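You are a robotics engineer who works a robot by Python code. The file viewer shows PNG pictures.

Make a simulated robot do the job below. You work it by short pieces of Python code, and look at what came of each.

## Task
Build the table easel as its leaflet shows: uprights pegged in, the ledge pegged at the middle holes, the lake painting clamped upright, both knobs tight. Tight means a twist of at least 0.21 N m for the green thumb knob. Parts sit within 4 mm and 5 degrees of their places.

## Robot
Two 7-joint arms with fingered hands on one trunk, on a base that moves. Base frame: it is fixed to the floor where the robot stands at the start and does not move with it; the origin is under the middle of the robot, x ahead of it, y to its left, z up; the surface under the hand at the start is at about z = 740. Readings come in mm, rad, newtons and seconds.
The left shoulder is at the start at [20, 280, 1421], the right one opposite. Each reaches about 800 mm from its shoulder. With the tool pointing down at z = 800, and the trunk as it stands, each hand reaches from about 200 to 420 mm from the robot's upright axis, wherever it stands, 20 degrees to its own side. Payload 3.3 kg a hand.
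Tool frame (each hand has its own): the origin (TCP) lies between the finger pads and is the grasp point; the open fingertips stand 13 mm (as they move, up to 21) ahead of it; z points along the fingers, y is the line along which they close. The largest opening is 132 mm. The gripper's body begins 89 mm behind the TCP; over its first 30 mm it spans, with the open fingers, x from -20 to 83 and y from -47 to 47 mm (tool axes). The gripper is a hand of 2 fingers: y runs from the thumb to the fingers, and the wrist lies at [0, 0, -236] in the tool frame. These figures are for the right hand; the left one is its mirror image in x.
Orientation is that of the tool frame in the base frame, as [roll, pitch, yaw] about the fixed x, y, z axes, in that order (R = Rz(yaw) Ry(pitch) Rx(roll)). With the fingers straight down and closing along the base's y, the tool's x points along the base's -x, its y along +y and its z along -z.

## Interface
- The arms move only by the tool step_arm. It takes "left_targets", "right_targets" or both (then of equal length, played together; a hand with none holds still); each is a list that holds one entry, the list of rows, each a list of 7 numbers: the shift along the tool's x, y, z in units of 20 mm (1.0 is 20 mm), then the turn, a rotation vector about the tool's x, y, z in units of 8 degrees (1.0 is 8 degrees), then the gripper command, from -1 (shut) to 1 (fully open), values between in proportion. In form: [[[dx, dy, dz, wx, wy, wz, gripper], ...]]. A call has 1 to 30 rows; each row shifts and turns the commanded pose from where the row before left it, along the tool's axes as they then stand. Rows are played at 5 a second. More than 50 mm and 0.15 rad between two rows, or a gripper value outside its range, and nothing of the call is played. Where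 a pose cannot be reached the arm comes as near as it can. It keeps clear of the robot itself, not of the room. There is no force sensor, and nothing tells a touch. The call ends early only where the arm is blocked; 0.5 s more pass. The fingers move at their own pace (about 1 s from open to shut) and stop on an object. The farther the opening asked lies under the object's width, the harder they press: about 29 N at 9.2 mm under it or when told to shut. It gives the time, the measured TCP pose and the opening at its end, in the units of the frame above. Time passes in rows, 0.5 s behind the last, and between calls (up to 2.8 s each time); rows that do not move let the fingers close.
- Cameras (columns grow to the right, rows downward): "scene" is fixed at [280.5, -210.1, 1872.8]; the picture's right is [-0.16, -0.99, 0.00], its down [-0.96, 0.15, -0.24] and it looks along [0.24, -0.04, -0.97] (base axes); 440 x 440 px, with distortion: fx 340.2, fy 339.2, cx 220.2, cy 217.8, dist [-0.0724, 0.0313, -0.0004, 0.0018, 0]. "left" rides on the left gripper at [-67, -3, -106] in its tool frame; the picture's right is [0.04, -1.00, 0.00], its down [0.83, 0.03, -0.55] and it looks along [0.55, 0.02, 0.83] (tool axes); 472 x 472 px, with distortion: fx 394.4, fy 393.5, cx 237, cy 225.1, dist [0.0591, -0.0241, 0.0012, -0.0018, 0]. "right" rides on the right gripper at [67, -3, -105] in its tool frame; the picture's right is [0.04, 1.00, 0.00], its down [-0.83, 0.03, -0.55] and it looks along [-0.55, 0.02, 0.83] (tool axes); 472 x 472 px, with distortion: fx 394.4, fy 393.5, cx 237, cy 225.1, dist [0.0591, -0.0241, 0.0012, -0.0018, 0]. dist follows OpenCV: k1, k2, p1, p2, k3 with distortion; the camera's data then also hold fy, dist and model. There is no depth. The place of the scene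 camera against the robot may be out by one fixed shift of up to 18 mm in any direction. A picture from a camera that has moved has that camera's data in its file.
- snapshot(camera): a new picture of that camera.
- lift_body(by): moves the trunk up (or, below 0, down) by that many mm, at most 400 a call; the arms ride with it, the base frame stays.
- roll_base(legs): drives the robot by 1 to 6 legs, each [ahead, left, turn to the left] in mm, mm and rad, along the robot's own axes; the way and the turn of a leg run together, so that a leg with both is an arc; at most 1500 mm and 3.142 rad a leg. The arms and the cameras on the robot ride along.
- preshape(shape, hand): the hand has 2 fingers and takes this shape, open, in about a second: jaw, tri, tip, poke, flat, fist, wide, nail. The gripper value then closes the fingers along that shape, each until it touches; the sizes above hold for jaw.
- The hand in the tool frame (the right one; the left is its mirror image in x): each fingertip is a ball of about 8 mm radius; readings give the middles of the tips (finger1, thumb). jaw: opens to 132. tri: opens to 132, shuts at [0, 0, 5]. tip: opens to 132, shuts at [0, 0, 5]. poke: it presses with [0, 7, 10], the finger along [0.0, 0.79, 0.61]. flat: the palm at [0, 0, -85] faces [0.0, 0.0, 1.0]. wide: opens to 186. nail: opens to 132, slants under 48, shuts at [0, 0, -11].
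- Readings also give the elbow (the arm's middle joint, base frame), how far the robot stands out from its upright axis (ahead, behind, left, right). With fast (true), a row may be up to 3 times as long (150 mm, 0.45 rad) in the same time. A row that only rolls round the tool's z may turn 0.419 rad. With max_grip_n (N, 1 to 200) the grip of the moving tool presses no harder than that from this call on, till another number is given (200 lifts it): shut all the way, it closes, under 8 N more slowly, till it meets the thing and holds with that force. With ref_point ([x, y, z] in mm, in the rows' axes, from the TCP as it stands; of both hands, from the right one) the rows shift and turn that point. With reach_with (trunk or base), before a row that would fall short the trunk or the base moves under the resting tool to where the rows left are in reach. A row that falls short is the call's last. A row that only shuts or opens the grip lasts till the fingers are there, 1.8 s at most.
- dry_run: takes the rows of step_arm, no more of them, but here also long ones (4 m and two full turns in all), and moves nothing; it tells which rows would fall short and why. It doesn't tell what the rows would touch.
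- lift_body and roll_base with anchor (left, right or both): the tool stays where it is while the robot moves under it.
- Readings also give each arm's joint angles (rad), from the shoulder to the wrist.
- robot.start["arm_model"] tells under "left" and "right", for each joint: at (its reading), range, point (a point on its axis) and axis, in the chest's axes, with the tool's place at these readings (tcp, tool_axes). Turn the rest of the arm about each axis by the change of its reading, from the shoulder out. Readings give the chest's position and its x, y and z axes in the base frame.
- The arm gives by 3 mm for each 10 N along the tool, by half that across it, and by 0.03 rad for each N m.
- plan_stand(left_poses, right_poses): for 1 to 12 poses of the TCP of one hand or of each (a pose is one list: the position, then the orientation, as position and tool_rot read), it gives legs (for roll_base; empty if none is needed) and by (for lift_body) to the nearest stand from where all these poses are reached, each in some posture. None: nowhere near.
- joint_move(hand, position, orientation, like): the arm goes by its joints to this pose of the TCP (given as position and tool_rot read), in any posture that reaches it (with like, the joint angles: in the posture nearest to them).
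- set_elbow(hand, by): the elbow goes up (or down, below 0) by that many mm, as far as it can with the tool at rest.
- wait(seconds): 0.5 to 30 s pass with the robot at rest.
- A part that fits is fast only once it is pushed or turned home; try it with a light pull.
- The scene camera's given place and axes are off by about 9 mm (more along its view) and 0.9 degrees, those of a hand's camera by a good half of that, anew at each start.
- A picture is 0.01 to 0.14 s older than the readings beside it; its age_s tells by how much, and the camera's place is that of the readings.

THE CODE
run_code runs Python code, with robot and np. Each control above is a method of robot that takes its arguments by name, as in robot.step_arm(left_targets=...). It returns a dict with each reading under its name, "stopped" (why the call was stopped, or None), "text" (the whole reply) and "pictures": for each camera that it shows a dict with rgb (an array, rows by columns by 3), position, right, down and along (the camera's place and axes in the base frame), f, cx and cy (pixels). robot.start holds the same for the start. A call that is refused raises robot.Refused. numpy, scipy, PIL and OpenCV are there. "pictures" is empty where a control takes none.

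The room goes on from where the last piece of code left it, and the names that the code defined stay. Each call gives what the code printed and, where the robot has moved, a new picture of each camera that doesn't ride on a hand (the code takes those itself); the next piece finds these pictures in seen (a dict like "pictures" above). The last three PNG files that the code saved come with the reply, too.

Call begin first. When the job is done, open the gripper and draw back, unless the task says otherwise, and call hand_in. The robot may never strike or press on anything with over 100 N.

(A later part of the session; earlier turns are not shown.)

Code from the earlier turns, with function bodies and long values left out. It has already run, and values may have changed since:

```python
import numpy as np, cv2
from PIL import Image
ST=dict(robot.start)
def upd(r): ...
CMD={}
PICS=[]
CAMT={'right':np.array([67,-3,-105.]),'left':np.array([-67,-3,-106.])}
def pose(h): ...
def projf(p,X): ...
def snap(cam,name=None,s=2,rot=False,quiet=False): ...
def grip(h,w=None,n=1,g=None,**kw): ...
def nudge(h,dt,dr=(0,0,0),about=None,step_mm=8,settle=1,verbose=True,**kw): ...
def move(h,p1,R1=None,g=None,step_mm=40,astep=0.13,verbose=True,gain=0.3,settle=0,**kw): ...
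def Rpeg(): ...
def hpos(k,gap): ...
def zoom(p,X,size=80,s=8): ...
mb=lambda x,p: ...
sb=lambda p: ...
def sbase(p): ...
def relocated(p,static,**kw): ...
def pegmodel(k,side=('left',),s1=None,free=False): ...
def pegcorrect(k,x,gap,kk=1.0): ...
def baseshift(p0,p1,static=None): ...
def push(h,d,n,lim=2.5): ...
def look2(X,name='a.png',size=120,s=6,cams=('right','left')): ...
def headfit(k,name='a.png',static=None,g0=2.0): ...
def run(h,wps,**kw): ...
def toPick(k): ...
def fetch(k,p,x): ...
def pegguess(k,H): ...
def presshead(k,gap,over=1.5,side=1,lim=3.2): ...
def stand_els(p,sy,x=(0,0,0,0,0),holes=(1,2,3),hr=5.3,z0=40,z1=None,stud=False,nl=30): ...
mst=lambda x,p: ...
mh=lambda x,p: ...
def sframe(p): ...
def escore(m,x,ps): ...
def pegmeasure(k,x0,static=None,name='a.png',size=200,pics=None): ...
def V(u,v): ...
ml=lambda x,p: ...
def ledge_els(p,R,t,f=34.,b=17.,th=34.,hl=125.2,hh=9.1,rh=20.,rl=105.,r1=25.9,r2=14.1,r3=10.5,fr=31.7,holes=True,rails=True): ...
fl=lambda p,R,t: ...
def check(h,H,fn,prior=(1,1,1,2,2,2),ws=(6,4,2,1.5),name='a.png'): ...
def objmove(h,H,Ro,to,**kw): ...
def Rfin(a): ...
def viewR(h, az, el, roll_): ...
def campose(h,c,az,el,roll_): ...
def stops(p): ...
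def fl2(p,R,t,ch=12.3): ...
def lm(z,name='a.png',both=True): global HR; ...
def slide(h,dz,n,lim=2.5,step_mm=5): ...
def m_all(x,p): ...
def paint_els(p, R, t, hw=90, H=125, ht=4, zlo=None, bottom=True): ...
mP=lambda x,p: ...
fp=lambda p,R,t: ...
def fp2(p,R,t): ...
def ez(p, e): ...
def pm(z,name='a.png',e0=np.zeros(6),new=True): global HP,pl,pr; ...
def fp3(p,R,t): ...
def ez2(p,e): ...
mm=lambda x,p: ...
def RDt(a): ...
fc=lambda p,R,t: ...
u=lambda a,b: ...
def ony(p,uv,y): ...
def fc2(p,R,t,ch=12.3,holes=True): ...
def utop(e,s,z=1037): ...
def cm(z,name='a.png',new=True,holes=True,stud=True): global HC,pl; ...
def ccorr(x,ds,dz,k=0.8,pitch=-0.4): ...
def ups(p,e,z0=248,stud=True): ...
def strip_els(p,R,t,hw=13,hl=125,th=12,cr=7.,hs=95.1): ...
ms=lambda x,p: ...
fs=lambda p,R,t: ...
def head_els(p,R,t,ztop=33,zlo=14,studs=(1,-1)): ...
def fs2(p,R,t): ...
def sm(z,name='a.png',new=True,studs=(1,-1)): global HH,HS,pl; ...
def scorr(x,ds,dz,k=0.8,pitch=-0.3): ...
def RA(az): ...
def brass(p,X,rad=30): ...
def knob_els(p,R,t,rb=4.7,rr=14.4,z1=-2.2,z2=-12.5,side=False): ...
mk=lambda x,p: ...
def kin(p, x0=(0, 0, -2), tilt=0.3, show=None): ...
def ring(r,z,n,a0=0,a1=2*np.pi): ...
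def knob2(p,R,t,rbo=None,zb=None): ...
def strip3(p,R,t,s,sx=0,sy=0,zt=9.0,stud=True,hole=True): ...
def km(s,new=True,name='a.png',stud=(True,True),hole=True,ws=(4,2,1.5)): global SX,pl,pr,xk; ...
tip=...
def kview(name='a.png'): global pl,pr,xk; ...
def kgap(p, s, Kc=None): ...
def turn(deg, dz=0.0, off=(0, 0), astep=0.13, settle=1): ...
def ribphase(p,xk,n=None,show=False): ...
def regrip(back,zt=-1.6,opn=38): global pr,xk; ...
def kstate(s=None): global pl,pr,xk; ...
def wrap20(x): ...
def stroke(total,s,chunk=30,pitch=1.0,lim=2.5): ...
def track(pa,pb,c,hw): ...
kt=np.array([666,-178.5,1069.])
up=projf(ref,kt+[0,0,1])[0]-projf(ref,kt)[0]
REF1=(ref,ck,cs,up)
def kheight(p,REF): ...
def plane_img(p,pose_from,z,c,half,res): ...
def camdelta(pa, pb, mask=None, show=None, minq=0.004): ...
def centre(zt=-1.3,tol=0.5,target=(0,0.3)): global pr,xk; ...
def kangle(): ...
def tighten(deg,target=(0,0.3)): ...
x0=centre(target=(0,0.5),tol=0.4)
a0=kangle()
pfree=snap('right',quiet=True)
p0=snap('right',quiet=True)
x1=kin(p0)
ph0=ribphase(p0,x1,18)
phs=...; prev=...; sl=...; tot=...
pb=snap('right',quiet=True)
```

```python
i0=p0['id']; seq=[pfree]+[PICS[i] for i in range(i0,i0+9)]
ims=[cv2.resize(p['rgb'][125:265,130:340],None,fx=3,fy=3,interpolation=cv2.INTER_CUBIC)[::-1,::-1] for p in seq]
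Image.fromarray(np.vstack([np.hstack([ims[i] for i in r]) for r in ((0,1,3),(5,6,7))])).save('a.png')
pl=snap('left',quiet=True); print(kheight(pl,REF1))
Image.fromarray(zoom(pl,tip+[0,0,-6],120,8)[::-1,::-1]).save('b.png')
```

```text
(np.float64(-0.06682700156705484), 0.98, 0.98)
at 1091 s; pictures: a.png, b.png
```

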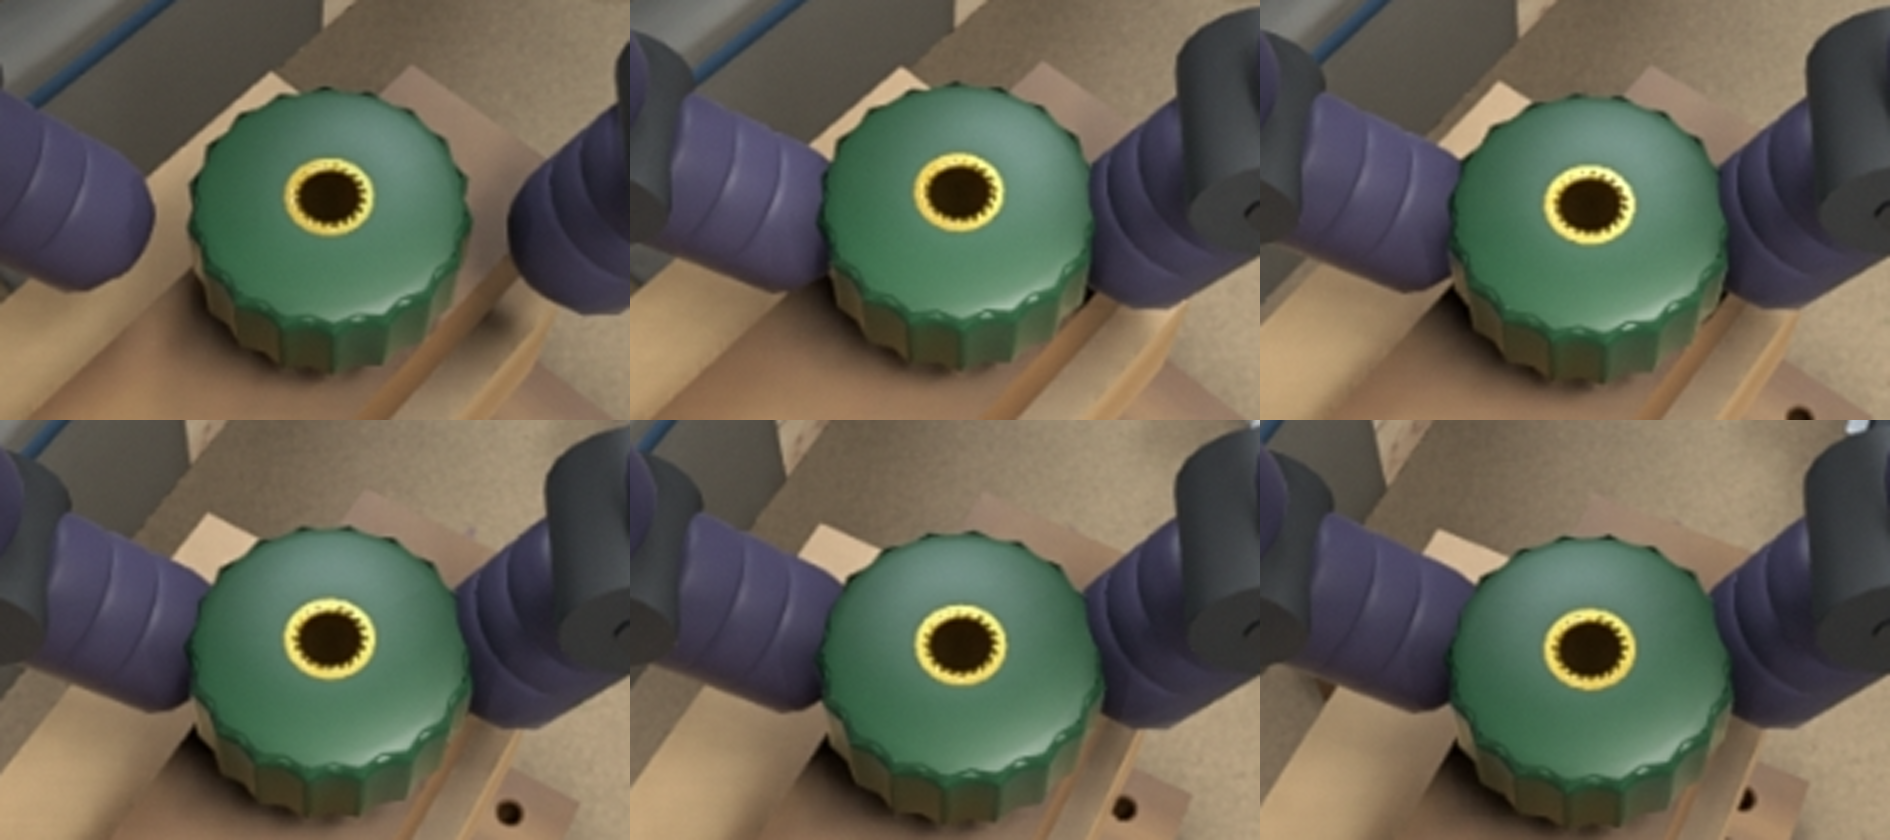

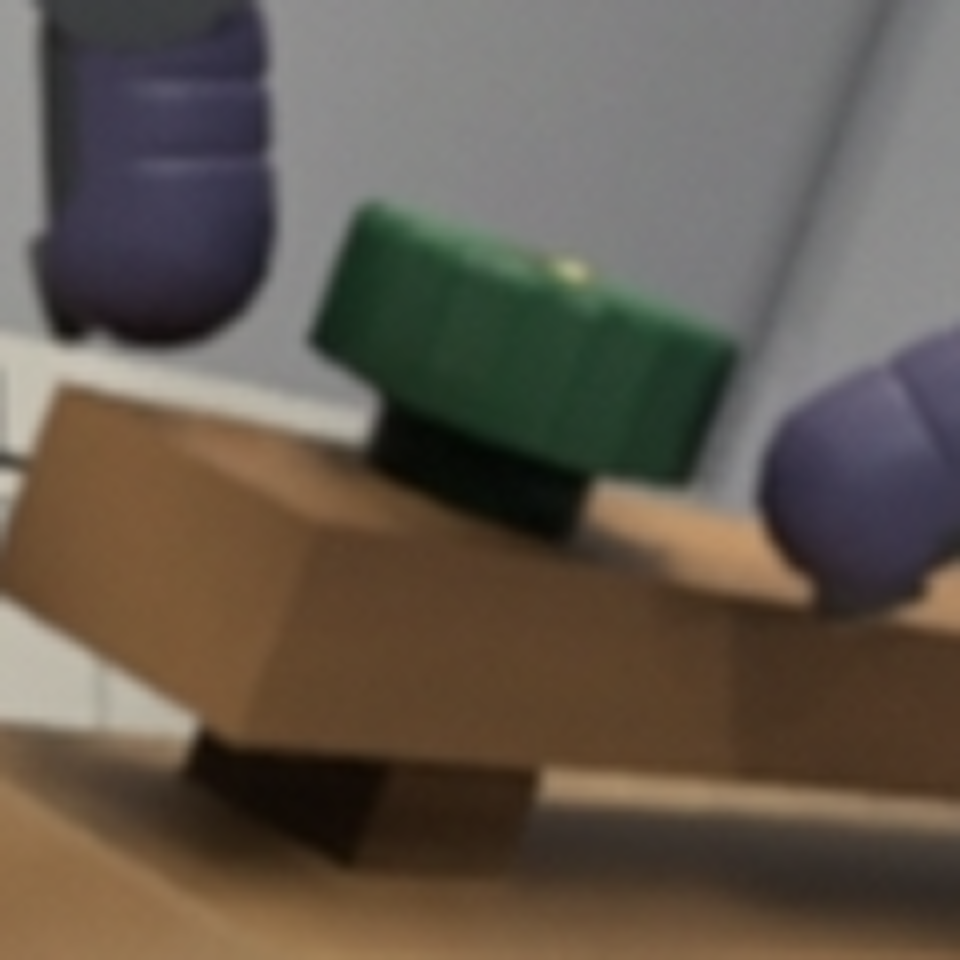

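```python
x0=centre(target=(0,0.4),tol=0.5,zt=-1.8); a0=kangle(); print('centred',x0[:3],'knob angle',a0)
pfree=snap('right',quiet=True)
grip('right',g=-1,n=5,max_grip_n=200)
p0=snap('right',quiet=True); l0=snap('left',quiet=True); x1=kin(p0); print(x1,camdelta(pfree,p0))
cH=projf(l0,pose('right')[0]+[0,0,95])[0]; cK=projf(l0,kt+[0,0,-3])[0]; cS=projf(l0,np.array([660,-148,1045.]))[0]; cL=projf(l0,np.array([870,-260,985.]))[0]
def rise(l0,l):
    bg=track(l0,l,cL,(20,14))[0]; out=[]
    for c,hw in ((cH,(30,20)),(cK,(12,9)),(cS,(20,14))): out.append((track(l0,l,c,hw)[0]-bg)@up/(up@up))
    return np.array(out)
for i in range(3):
    nudge('right',[0,0,2],step_mm=1,verbose=False)
    l=snap('left',quiet=True); p=snap('right',quiet=True); print('cmd',2*(i+1),'hand/knob/strip rise',rise(l0,l),'knob',kin(p)[:3],ST['time'])
    upd(robot.wait(seconds=2)); l=snap('left',quiet=True); p=snap('right',quiet=True); rr=rise(l0,l); print('   later',rr,'knob',kin(p)[:3])
    if rr[2]>1.5 or rr[0]-rr[1]>3: break
grip('right',38,n=2); l=snap('left',quiet=True); print('released',rise(l0,l))
```

```text
centred [-0.    0.31 -2.08] knob angle [-3.74 -3.17]
right gap 23.5 [[0.1, 19.8, 4.5], [0.3, -17.7, 4.1]] pos [ 667.18 -176.73 1065.5 ]
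[-0.65  1.86 -2.48  0.09  0.17] (array([ 0.2 ,  0.27, -1.28, -0.01,  0.04, -0.03]), 166, 231)
cmd 2 hand/knob/strip rise [1.24 1.15 1.35] knob [-0.47  1.91 -2.18] 1093.8
   later [1.43 1.38 1.68] knob [-0.6   1.9  -2.09]
right gap 38.6 [[-0.3, 27.4, 5.1], [0.3, -27.7, 5.1]] pos [ 667.75 -177.31 1068.8 ]
released [ 2.95 -0.07 -0.25]
at 1097 s; pictures: scene
```

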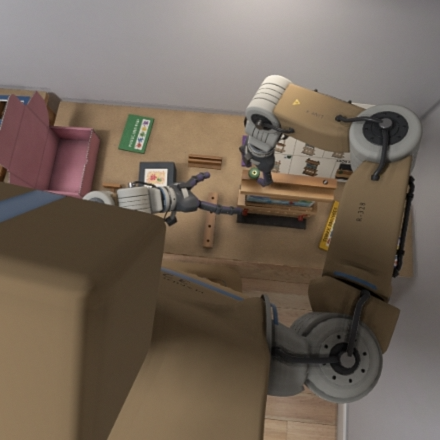

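```python
R=CMD['right'][1]; az=np.degrees(np.arctan2(R[1,0],R[0,0]))%360; print(az)
turn(az-270,astep=0.13)
x0=centre(target=(0,0.4),tol=0.5,zt=-0.3); print('centred',x0[:3])
lf=snap('left',quiet=True); pfree=snap('right',quiet=True)
cH=projf(lf,pose('right')[0]+[0,0,95])[0]
grip('right',g=-1,n=5,max_grip_n=200)
p0=snap('right',quiet=True); l0=snap('left',quiet=True); x1=kin(p0); print(x1,'rise',rise(lf,l0))
for i in range(5):
    nudge('right',[0,0,-2.2],step_mm=1.2,verbose=False)
    l=snap('left',quiet=True); p=snap('right',quiet=True); xx=kin(p,x0=(0,0,-2)); print('cmd %.1f'%(-2.2*(i+1)),'hand/knob/strip rise',rise(lf,l),'knob',xx[:3],ST['right_fingertips'],pose('right')[0][2])
    upd(robot.wait(seconds=2)); l=snap('left',quiet=True); p=snap('right',quiet=True); rr=rise(lf,l); print('   later',rr,'knob',kin(p)[:3])
    if rr[1]-rr[0]>3.0: break
Image.fromarray(zoom(l,tip+[0,0,6],130,7)[::-1,::-1]).save('a.png')
ndown=i+1
```

```text
309.991510022495
centred [0.24 0.68 0.4 ]
right gap 26.1 [[-0.4, 20.5, 4.8], [0.1, -18.4, 2.9]] pos [ 666.83 -177.35 1067.4 ]
[-0.15  0.88 -0.14  0.01  0.09] rise [-0.87 -0.   -0.03]
cmd -2.2 hand/knob/strip rise [-1.38 -0.01  0.02] knob [-0.18  0.86 -0.51] [[-0.4, 20.5, 4.8], [0.1, -18.4, 2.9]] 1067.0999999999997
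   later [-1.38 -0.01 -0.04] knob [-0.15  0.86 -0.55]
cmd -4.4 hand/knob/strip rise [-1.85 -0.09 -0.17] knob [-0.12  0.91 -1.16] [[-0.4, 20.5, 4.8], [0.1, -18.4, 2.9]] 1067.4999999999998
   later [-1.9  -0.12 -0.16] knob [-0.14  0.89 -1.16]
cmd -6.6 hand/knob/strip rise [-2.75 -0.15 -0.21] knob [-0.13  0.79 -1.84] [[-0.4, 20.5, 4.8], [0.1, -18.4, 2.9]] 1065.0999999999997
   later [-2.69 -0.15 -0.18] knob [-0.2   0.81 -1.69]
cmd -8.8 hand/knob/strip rise [-3.2  -0.18 -0.16] knob [-0.03  0.78 -2.29] [[-0.4, 20.5, 4.8], [0.1, -18.4, 2.9]] 1065.2999999999997
   later [-3.22 -0.2  -0.16] knob [-0.13  0.79 -2.19]
at 1113 s; pictures: scene, a.png
```

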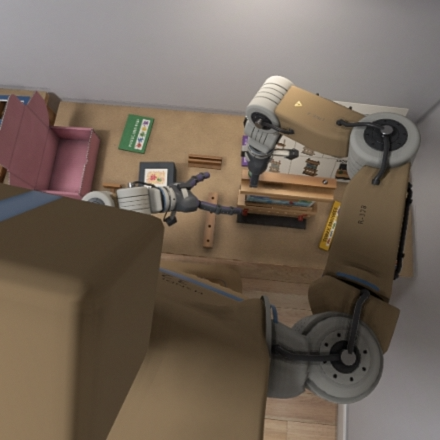

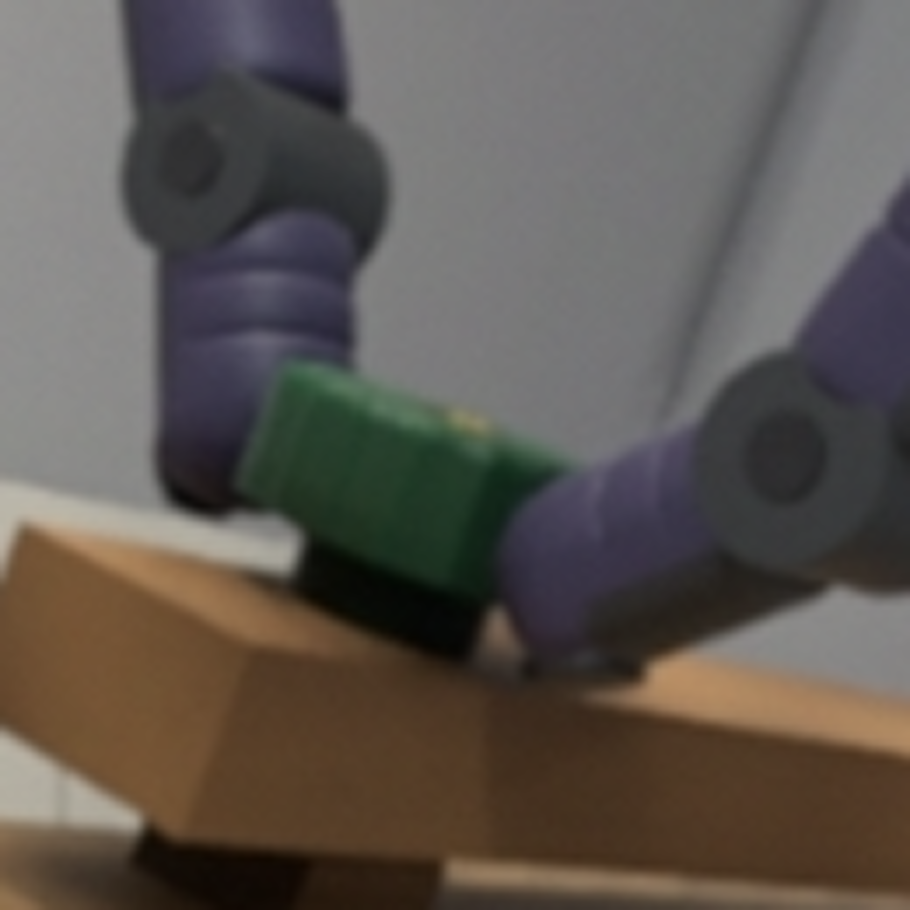

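```python
print(pose('right'), CMD['right'][0])
r=nudge('right',[0,0,8.8])
print(pose('right'), CMD['right'][0])
import inspect
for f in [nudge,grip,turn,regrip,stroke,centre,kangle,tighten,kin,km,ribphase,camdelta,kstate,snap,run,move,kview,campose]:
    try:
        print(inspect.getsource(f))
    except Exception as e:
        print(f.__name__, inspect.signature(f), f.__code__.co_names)
```

```text
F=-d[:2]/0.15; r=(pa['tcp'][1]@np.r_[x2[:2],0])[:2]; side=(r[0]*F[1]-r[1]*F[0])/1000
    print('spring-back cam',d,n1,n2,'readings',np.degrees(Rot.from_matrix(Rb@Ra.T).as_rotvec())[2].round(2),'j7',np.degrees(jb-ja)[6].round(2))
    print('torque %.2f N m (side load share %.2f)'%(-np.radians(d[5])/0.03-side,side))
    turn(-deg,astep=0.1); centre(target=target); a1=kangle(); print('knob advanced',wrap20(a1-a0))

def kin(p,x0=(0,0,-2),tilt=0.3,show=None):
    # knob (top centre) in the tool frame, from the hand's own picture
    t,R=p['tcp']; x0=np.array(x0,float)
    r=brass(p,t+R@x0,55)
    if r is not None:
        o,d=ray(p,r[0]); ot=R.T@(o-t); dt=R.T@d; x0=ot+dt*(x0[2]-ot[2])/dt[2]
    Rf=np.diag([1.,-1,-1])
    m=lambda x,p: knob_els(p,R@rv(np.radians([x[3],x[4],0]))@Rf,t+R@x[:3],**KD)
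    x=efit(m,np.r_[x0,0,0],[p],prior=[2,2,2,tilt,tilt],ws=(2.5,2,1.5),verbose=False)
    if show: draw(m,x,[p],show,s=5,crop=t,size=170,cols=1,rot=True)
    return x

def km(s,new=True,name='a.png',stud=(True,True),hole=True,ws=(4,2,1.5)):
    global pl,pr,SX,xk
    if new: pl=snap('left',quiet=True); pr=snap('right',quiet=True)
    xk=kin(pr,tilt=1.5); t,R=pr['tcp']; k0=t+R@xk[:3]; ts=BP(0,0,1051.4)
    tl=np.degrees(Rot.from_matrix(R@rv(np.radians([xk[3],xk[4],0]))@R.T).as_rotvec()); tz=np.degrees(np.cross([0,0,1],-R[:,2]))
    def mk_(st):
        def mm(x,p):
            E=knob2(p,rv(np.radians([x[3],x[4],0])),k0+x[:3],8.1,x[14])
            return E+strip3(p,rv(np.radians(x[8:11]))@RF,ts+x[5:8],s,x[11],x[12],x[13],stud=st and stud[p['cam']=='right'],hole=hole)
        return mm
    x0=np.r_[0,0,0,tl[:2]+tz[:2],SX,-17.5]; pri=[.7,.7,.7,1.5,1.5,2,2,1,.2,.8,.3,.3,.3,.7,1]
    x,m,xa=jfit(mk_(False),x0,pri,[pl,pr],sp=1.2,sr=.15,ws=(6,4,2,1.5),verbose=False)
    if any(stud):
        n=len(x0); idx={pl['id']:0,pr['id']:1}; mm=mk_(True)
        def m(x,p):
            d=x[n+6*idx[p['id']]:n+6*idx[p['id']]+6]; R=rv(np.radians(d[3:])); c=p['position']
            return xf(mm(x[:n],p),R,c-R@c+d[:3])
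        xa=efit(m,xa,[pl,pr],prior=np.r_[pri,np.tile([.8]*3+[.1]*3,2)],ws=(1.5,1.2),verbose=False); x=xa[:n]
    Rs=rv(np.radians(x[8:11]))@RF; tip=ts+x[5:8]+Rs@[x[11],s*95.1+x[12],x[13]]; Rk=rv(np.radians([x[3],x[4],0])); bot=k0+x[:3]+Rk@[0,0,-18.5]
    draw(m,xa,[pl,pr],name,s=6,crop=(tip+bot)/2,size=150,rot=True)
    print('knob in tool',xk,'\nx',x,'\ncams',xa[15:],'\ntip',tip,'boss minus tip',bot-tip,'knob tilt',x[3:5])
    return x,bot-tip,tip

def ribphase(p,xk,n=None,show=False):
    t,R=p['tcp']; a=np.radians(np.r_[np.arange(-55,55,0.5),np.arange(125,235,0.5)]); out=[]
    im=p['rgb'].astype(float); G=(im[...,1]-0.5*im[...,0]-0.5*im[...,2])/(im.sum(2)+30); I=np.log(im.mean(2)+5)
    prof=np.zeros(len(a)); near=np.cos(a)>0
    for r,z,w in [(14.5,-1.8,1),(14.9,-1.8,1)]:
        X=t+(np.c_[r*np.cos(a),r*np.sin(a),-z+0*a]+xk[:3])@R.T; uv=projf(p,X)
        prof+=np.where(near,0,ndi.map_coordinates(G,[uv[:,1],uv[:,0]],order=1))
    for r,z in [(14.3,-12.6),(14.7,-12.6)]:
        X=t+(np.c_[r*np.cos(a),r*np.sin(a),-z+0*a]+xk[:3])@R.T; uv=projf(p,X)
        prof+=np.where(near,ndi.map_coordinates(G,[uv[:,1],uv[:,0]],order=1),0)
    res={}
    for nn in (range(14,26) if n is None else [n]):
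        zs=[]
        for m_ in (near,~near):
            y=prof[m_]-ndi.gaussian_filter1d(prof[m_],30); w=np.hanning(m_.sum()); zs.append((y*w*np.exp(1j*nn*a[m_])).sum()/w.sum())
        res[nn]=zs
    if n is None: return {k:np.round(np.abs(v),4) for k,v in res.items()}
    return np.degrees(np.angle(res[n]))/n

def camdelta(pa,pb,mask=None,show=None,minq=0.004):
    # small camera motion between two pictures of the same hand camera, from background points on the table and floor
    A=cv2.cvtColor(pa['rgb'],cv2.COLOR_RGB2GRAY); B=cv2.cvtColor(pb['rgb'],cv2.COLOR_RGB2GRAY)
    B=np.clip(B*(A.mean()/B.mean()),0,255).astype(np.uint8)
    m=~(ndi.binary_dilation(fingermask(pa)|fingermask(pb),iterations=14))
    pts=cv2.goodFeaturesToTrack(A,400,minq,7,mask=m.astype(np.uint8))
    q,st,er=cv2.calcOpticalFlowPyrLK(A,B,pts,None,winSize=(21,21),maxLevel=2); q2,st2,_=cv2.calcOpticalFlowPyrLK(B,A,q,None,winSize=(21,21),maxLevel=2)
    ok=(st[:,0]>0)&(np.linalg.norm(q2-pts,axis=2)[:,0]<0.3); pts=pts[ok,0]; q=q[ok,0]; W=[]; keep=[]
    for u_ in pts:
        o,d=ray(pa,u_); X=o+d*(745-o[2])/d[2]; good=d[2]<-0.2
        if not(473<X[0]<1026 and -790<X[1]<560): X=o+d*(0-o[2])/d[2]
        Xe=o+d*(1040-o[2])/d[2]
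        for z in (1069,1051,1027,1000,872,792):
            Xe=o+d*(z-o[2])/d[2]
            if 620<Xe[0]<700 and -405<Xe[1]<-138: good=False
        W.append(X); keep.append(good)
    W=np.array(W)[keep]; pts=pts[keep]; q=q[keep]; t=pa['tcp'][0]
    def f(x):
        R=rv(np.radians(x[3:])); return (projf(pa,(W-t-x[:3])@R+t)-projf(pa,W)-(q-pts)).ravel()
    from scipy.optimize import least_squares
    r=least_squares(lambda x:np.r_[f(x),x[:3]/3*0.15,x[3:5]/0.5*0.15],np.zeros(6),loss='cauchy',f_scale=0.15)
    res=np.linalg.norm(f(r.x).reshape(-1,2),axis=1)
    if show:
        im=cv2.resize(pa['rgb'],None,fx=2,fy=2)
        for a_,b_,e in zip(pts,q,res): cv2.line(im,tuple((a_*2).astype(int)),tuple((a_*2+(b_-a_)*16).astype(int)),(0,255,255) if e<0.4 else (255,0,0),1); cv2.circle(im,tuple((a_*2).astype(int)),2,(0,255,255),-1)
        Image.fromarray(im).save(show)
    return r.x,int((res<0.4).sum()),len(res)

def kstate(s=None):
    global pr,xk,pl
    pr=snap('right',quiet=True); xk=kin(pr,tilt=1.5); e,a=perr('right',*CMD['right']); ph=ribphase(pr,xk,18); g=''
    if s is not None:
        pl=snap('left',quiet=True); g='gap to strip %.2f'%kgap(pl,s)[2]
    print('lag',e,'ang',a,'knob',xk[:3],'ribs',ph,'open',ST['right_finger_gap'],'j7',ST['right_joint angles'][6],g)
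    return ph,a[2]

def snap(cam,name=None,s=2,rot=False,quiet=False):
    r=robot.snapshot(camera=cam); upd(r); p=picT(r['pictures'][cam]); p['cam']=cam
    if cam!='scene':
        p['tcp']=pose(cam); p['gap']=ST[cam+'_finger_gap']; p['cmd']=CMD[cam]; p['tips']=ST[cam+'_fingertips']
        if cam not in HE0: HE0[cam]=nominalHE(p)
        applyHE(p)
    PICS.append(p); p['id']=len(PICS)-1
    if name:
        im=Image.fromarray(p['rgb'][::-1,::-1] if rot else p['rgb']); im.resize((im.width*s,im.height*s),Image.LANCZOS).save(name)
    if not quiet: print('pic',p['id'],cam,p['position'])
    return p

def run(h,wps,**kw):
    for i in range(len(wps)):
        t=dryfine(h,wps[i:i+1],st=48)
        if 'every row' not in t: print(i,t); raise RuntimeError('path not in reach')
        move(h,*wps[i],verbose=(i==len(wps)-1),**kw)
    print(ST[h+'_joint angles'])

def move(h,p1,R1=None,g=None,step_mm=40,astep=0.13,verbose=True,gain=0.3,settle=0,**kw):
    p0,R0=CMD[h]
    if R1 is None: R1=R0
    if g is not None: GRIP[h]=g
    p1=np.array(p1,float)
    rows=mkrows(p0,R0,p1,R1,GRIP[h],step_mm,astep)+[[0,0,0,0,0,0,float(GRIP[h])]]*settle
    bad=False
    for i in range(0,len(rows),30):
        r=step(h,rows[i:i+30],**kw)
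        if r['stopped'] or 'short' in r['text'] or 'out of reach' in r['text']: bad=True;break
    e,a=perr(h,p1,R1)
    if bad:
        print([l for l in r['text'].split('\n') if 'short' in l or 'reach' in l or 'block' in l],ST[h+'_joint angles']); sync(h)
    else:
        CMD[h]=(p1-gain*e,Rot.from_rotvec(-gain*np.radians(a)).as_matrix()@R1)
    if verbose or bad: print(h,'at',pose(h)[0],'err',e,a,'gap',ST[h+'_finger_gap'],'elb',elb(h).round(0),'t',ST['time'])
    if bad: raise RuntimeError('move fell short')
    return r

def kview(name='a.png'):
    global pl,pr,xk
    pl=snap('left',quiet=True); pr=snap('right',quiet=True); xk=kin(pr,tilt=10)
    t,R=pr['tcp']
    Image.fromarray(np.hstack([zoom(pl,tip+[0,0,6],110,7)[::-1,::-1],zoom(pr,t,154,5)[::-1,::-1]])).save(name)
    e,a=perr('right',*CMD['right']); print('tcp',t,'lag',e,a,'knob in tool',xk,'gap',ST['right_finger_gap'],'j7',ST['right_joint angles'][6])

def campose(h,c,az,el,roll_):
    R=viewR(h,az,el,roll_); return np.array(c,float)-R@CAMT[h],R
at 1114 s; pictures: scene
```

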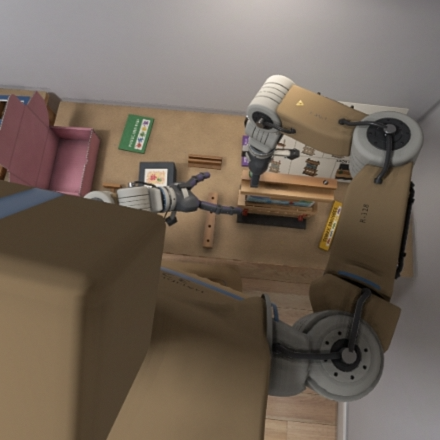

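```python
print(pose('right'), CMD['right'][0], ST['right_finger_gap'], ST['right_joint angles'])
```

```text
(array([ 665.32, -177.54, 1067.1 ]), array([[-0.01, -1.  , -0.  ],
       [-1.  ,  0.01,  0.01],
       [-0.  ,  0.  , -1.  ]])) [ 666.66 -179.5  1065.34] 26.1 [1.497, 0.374, -1.868, 1.489, -1.241, -0.04, -0.44]
at 1114 s; pictures: none, as the robot has not moved
```

```python
def kread():
    p=snap('right',quiet=True); x=kin(p); ph=ribphase(p,x,18); R=p['tcp'][1]; yaw=np.degrees(np.arctan2(R[1,0],R[0,0]))
    return p,x,ph,yaw
def twistlog(total,stepd=5,maxdrift=4.5,target=(0,0.3),zt=-1.3):
    x0=centre(zt=zt,target=target); a0=kangle(); print('centred',x0[:3],'knob angle',a0)
    grip('right',g=-1,n=4,max_grip_n=200)
    p,x1,ph,yaw=kread(); done=0; slip=np.zeros(2); y0=yaw; t0=p['tcp'][0]+p['tcp'][1]@x1[:3]
    print('gripped',x1[:3])
    while done<total-1e-6:
        turn(stepd,off=x1[:2],astep=0.1); done+=stepd
        p,x,ph2,yaw2=kread(); slip+=wrap20(ph2-ph); ph=ph2
        hand=((y0-yaw2+180)%360)-180
        print('cmd',done,'hand %.1f'%hand,'slip',slip.round(1),'knob turned %.1f'%(hand+slip.mean()),'knob in tool',x[:3],'world shift',(p['tcp'][0]+p['tcp'][1]@x[:3]-t0).round(1),'gap',p['gap'])
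        if abs(x[0]-x1[0])>maxdrift: break
    pa=p
    grip('right',38,n=2)
    pb=snap('right',quiet=True); d,n1,n2=camdelta(pa,pb); print('spring-back',d,n1,n2)
    turn(-done,astep=0.15); centre(zt=zt,target=target); a1=kangle(); print('knob advanced (mod 20)',wrap20(a1-a0))
    return pa
grip('right',38,n=2)
pa=twistlog(30)
kview()
```

```text
right gap 38.5 [[-0.3, 26.6, 5.0], [0.1, -27.1, 4.2]] pos [ 666.13 -177.84 1069.8 ]
centred [ 0.15  0.44 -1.1 ] knob angle [-2.81 -1.16]
right gap 26.7 [[0.4, 19.9, 4.2], [0.9, -19.0, 2.7]] pos [ 666.41 -176.94 1067.  ]
gripped [-0.22  0.7  -1.47]
cmd 5 hand 5.0 slip [-0.6  0.2] knob turned 4.8 knob in tool [-0.2   0.7  -1.46] world shift [-0.4 -0.5 -0. ] gap 26.7
cmd 10 hand 9.9 slip [ 0.5 -0.1] knob turned 10.1 knob in tool [-0.32  0.6  -0.8 ] world shift [-1.   0.1 -1.2] gap 26.6
cmd 15 hand 15.0 slip [ 0.3 -0.3] knob turned 14.9 knob in tool [-0.48  0.64 -0.67] world shift [-0.8  0.4 -1. ] gap 26.7
cmd 20 hand 19.8 slip [ 0.4 -0.3] knob turned 19.8 knob in tool [-0.42  0.64 -0.72] world shift [-0.4  0.3 -1. ] gap 26.7
cmd 25 hand 25.0 slip [ 0.5 -0.2] knob turned 25.1 knob in tool [-0.2   0.63 -1.08] world shift [ 0.5 -0.8  0.3] gap 26.7
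cmd 30 hand 30.0 slip [ 0.1 -0.5] knob turned 29.8 knob in tool [-0.19  0.67 -1.45] world shift [ 0.1 -1.4  0.3] gap 26.7
right gap 38.9 [[-0.2, 26.7, 5.2], [-0.8, -26.8, 3.9]] pos [ 665.82 -178.23 1068.  ]
spring-back [ 0.02 -0.39  0.53  0.02  0.02 -0.08] 95 104
knob advanced (mod 20) [-8.92 -9.51]
tcp [ 665.94 -176.75 1065.7 ] lag [ 1.15 -1.79 -2.18] [-0.1  -0.33  0.51] knob in tool [ 0.05  0.63 -1.06  0.99  0.41] gap 39.0 j7 -0.412
at 1128 s; pictures: scene, a.png
```

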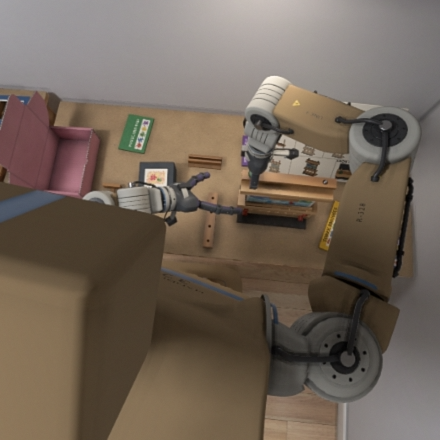

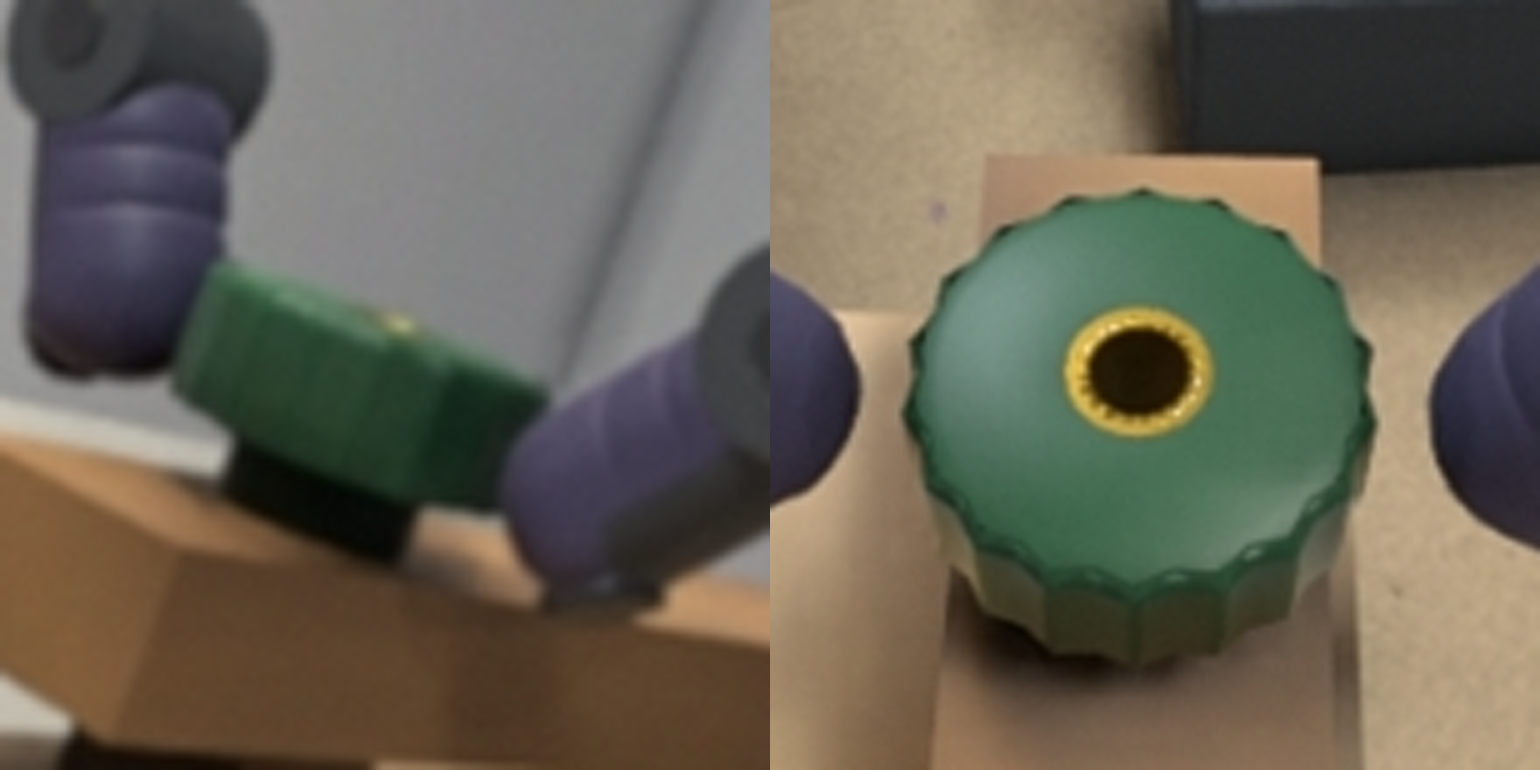

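```python
pa=twistlog(90,stepd=10)
kview(); print('gap to strip',kgap(pl,1))
```

```text
centred [ 0.26  0.54 -1.35] knob angle [8.13 9.35]
right gap 26.0 [[0.2, 19.1, 3.8], [-0.6, -18.8, 4.2]] pos [ 666.62 -176.57 1065.7 ]
gripped [-0.15  0.55 -1.39]
cmd 10 hand 9.9 slip [-0.3 -0.4] knob turned 9.6 knob in tool [-0.17  0.53 -1.43] world shift [-0.4  0.1 -0. ] gap 26.1
cmd 20 hand 20.0 slip [-0.3 -0.3] knob turned 19.7 knob in tool [-0.18  0.54 -1.4 ] world shift [-1.7  0.3  0.6] gap 26.1
cmd 30 hand 29.7 slip [ 0.4 -0.9] knob turned 29.5 knob in tool [-0.26  0.5  -1.2 ] world shift [-0.2  2.2  0.6] gap 26.1
cmd 40 hand 39.6 slip [-0.7 -1.2] knob turned 38.7 knob in tool [-0.41  0.5  -0.98] world shift [0.2 2.1 0.4] gap 26.1
cmd 50 hand 49.5 slip [-0.5 -1.2] knob turned 48.6 knob in tool [-0.13  0.45 -1.49] world shift [-0.4  0.1  0.4] gap 26.1
cmd 60 hand 59.7 slip [-0.7 -1.7] knob turned 58.5 knob in tool [ 0.25  0.43 -2.03] world shift [-0.3  0.1  0.9] gap 26.1
cmd 70 hand 69.8 slip [-0.8 -1.9] knob turned 68.4 knob in tool [ 0.09  0.49 -1.83] world shift [-0.2 -0.3  0.7] gap 26.1
cmd 80 hand 79.4 slip [-1.5 -2.7] knob turned 77.4 knob in tool [-0.    0.49 -1.72] world shift [ 1.6 -0.1  1.5] gap 26.1
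cmd 90 hand 89.7 slip [ -9.2 -10.7] knob turned 79.8 knob in tool [ 3.06  0.31 -1.83] world shift [-1.1  0.2  1.7] gap 25.9
right gap 38.9 [[-0.3, 26.2, 5.7], [-0.1, -28.7, 4.9]] pos [ 666.59 -177.62 1066.4 ]
spring-back [-1.68  0.31  0.46 -0.02  0.17 -0.1 ] 69 85
knob advanced (mod 20) [-0.46 -0.32]
tcp [ 665.05 -175.33 1067.5 ] lag [ 0.95 -3.09 -4.26] [-0.27  0.03  0.57] knob in tool [ 0.09 -0.02 -1.19  0.94  0.87] gap 38.4 j7 -0.349
gap to strip [-0.16  0.11 -0.02]
at 1143 s; pictures: scene, a.png
```

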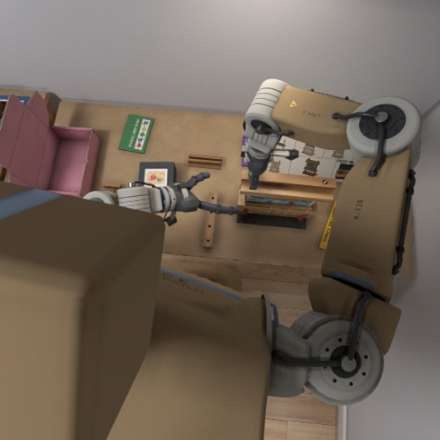

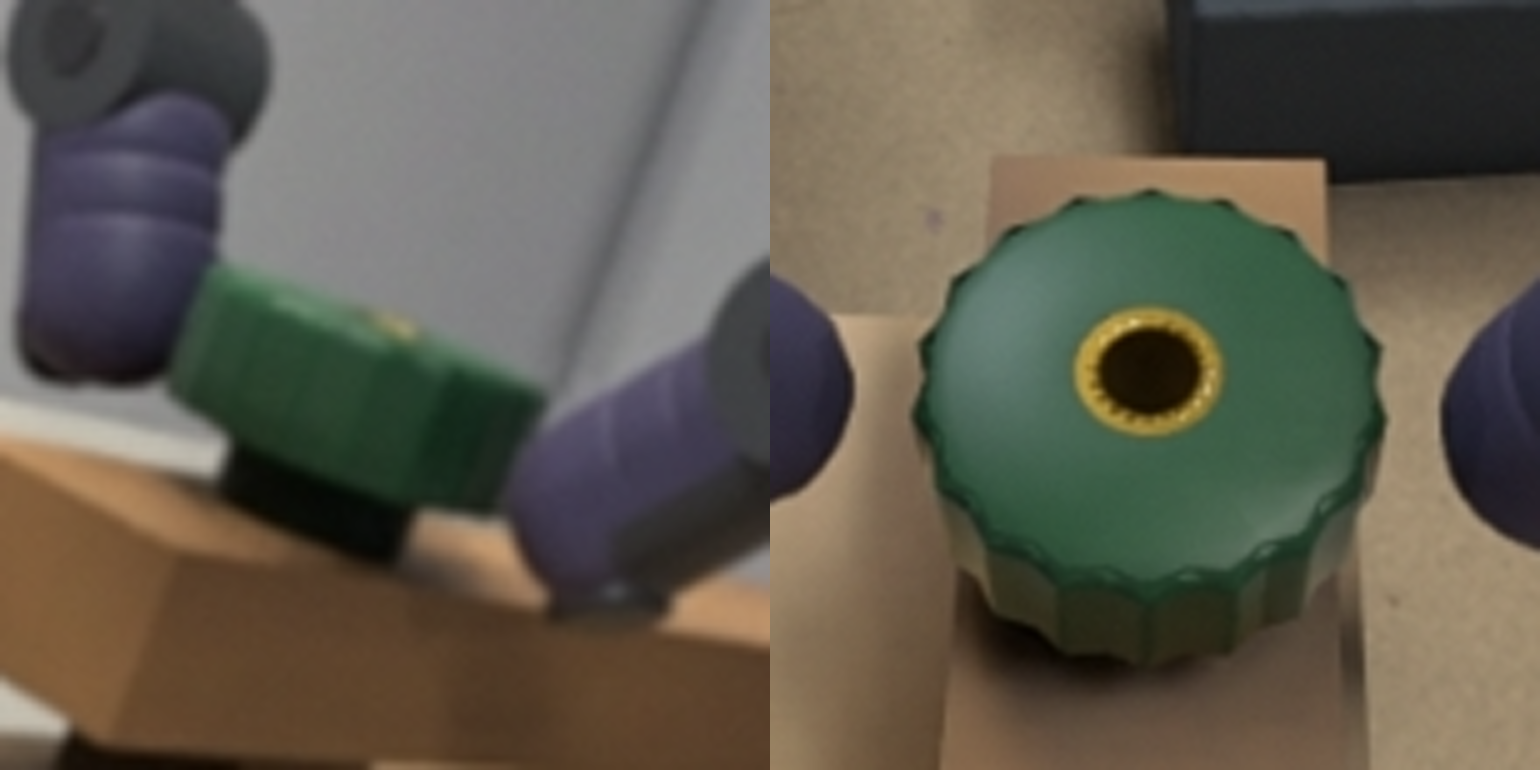

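```python
pa=twistlog(25,stepd=5)
pa=twistlog(25,stepd=5,target=(-1.0,0.3))
```

```text
centred [-0.04 -0.06 -0.9 ] knob angle [7.57 9.02]
right gap 23.3 [[-0.4, 20.0, 5.2], [0.0, -19.3, 4.5]] pos [ 666.16 -174.83 1065.2 ]
gripped [ 1.11  1.18 -1.17]
cmd 5 hand 4.6 slip [-4.3 -4.2] knob turned 0.3 knob in tool [ 0.62  1.31 -0.77] world shift [-0.4  0.3 -0.3] gap 23.1
cmd 10 hand 9.7 slip [-8.9 -9.1] knob turned 0.7 knob in tool [ 0.29  1.39 -1.14] world shift [0.2 0.2 0.7] gap 23.1
cmd 15 hand 14.4 slip [-13.6 -13. ] knob turned 1.1 knob in tool [ 0.45  1.34 -1.01] world shift [ 0.3 -0.   0.5] gap 23.1
cmd 20 hand 19.3 slip [-13.5 -13.8] knob turned 5.7 knob in tool [ 0.2   1.37 -0.9 ] world shift [-0.5 -1.3  0.3] gap 23.1
cmd 25 hand 24.2 slip [-14.4 -14.7] knob turned 9.7 knob in tool [ 0.28  1.32 -0.94] world shift [-0.4 -1.2  0.4] gap 23.2
right gap 39.0 [[0.1, 27.2, 4.7], [0.6, -27.6, 5.0]] pos [ 665.44 -177.19 1066.2 ]
spring-back [-0.27 -0.04  0.21  0.06  0.07 -0.37] 90 99
knob advanced (mod 20) [9.35 8.36]
centred [-1.28  0.63 -1.42] knob angle [-4.31 -2.37]
right gap 24.9 [[-0.4, 19.0, 4.6], [0.5, -18.5, 4.0]] pos [ 665.76 -177.63 1066.  ]
gripped [-1.3   0.74 -1.97]
cmd 5 hand 4.8 slip [-3.  -3.8] knob turned 1.4 knob in tool [-1.15  0.66 -2.15] world shift [-0.3 -0.   0.1] gap 25.1
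cmd 10 hand 9.5 slip [-3.1 -3.4] knob turned 6.2 knob in tool [-1.4   0.68 -1.86] world shift [-0.1 -0.1 -0.1] gap 25.1
cmd 15 hand 15.1 slip [-6.9 -9.1] knob turned 7.1 knob in tool [-4.36  0.64 -1.78] world shift [0.8 2.4 0.1] gap 24.7
cmd 20 hand 19.7 slip [-11.4 -13.1] knob turned 7.5 knob in tool [-5.52  0.72 -1.48] world shift [1.2 3.5 0.1] gap 24.7
cmd 25 hand 24.8 slip [-15.2 -17.7] knob turned 8.3 knob in tool [-6.31  0.88 -1.44] world shift [2.1 3.9 0.2] gap 24.7
right gap 39.9 [[0.0, 26.5, 5.5], [-0.3, -28.3, 3.6]] pos [ 664.75 -178.1  1066.5 ]
spring-back [-0.41  0.26 -0.37  0.1   0.05 -0.37] 101 107
knob advanced (mod 20) [7.14 6.37]
at 1164 s; pictures: scene
```

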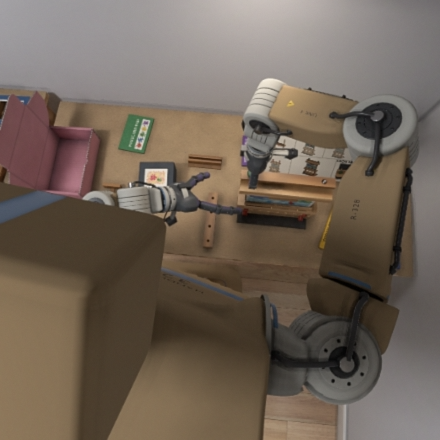

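```python
L=[(p['id'],p['gap']) for p in PICS[-75:] if p['cam']=='right']
print(L)
sel=[]; last=None
for p in PICS[-75:]:
    if p['cam']!='right': continue
    g=p['gap']<30
    if g and not last: sel.append(p)
    if last and not g: sel.append(prev)
    last=g; prev=p
print([(p['id'],p['gap'],p['tips']) for p in sel])
ims=[zoom(p,p['tcp'][0],230,2)[::-1,::-1] for p in sel]
top=np.hstack(ims[0::2]); bot=np.hstack(ims[1::2])
Image.fromarray(np.vstack([top,bot])).save('a.png')
```

```text
[(532, 38.5), (533, 38.5), (534, 38.5), (535, 38.5), (536, 26.7), (537, 26.7), (538, 26.6), (539, 26.7), (540, 26.7), (541, 26.7), (542, 26.7), (543, 38.9), (544, 39.0), (545, 39.0), (546, 39.0), (547, 39.0), (548, 39.0), (549, 39.0), (550, 39.0), (552, 39.0), (553, 39.0), (554, 39.0), (555, 39.0), (556, 26.0), (557, 26.1), (558, 26.1), (559, 26.1), (560, 26.1), (561, 26.1), (562, 26.1), (563, 26.1), (564, 26.1), (565, 25.9), (566, 38.9), (567, 38.4), (568, 38.4), (569, 38.4), (570, 38.4), (571, 38.4), (572, 38.4), (574, 38.4), (575, 38.4), (576, 38.4), (577, 38.4), (578, 23.3), (579, 23.1), (580, 23.1), (581, 23.1), (582, 23.1), (583, 23.2), (584, 39.0), (585, 38.9), (586, 38.9), (587, 38.9), (588, 38.9), (589, 38.9), (590, 38.9), (591, 38.9), (592, 38.9), (593, 24.9), (594, 25.1), (595, 25.1), (596, 24.7), (597, 24.7), (598, 24.7), (599, 39.9), (600, 39.9), (601, 39.9), (602, 39.9), (603, 39.9), (604, 39.9), (605, 39.9), (606, 39.9)]
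[(536, 26.7, [[0.4, 19.9, 4.2], [0.9, -19.0, 2.7]]), (542, 26.7, [[0.2, 19.3, 4.6], [0.9, -19.0, 2.7]]), (556, 26.0, [[0.2, 19.1, 3.8], [-0.6, -18.8, 4.2]]), (565, 25.9, [[0.2, 19.1, 3.8], [0.6, -18.9, 3.6]]), (578, 23.3, [[-0.4, 20.0, 5.2], [0.0, -19.3, 4.5]]), (583, 23.2, [[-0.4, 20.0, 5.2], [-0.2, -18.2, 4.1]]), (593, 24.9, [[-0.4, 19.0, 4.6], [0.5, -18.5, 4.0]]), (598, 24.7, [[0.6, 19.1, 3.5], [0.1, -17.5, 3.8]])]
at 1164 s; pictures: a.png
```

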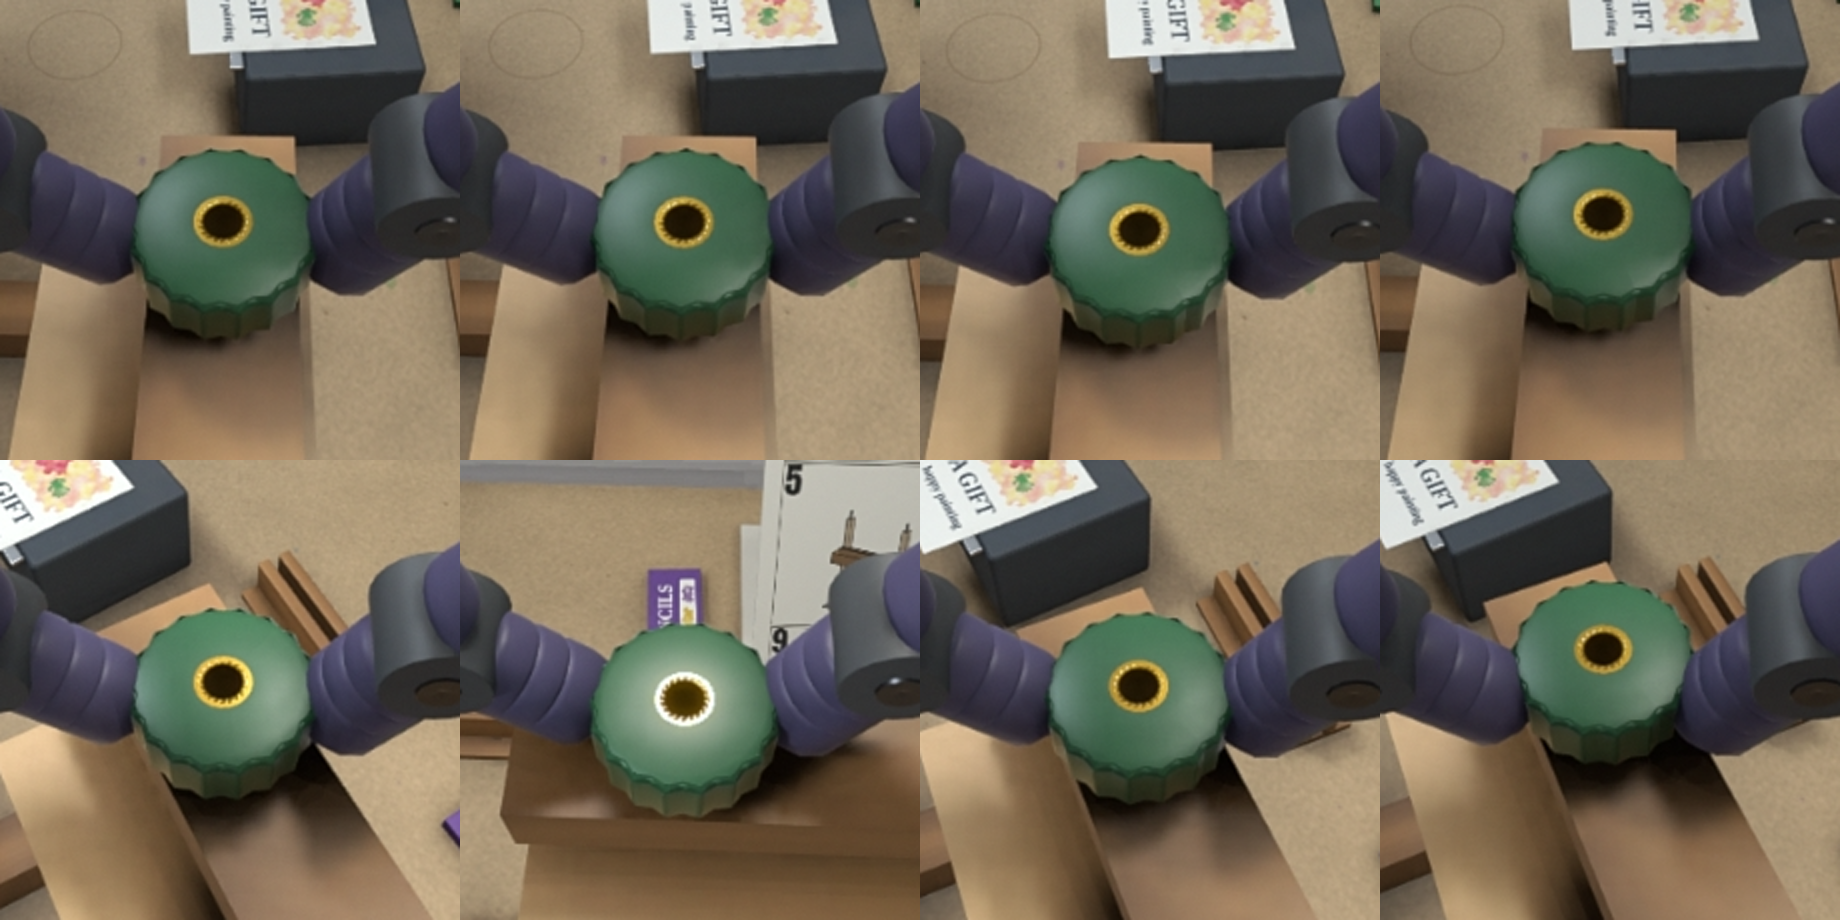

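```python
t,R=pose('left'); print(t,R); tips=np.array(ST['left_fingertips']); print(t+tips@R.T, t+R@CAMT['left'])
for c in ([525,0,1052.5],[560,-45,1052.5]):
    p1,R1=campose('left',c,-51,-2,160); print(p1, p1+tips@R1.T)
```

```text
[ 603.67  -96.08 1068.9 ] [[ 0.61 -0.7   0.37]
 [-0.25 -0.61 -0.75]
 [ 0.75  0.37 -0.55]]
[[ 553.85 -144.69 1093.62]
 [ 658.4   -54.63 1038.48]] [ 526.14    2.31 1075.34]
[ 602.7   -98.25 1045.79] [[ 553.01 -146.97 1070.54]
 [ 657.3   -56.66 1015.33]]
[ 637.7  -143.25 1045.79] [[ 588.01 -191.97 1070.54]
 [ 692.3  -101.66 1015.33]]
at 1164 s; pictures: none, as the robot has not moved
```

```python
p1,R1=campose('left',[535,-14,1051.5],-51,-2,160)
run('left',[(p1,R1)])
ps=[snap('left',quiet=True) for _ in range(4)]
print(ps[0]['position'])
q=dict(ps[0]); q['rgb']=np.mean([p['rgb'].astype(float) for p in ps],0)
q['rgb']=np.clip(255*(q['rgb']/255)**0.6,0,255).astype(np.uint8)
im=Image.fromarray(zoom(q,np.array([666,-178.5,1056]),100,12)[::-1,::-1]).rotate(20,Image.BICUBIC); im.save('a.png')
```

```text
left at [ 613.4  -112.54 1044.5 ] err [-0.7   0.3   0.29] [ 0.05 -0.07  0.14] gap 132.1 elb [ 384.  292. 1195.] t 1164.6
[0.319, 0.049, -0.981, 1.487, -0.353, -0.559, -0.764]
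[ 539.73  -13.2  1056.43]
at 1165 s; pictures: scene, a.png
```

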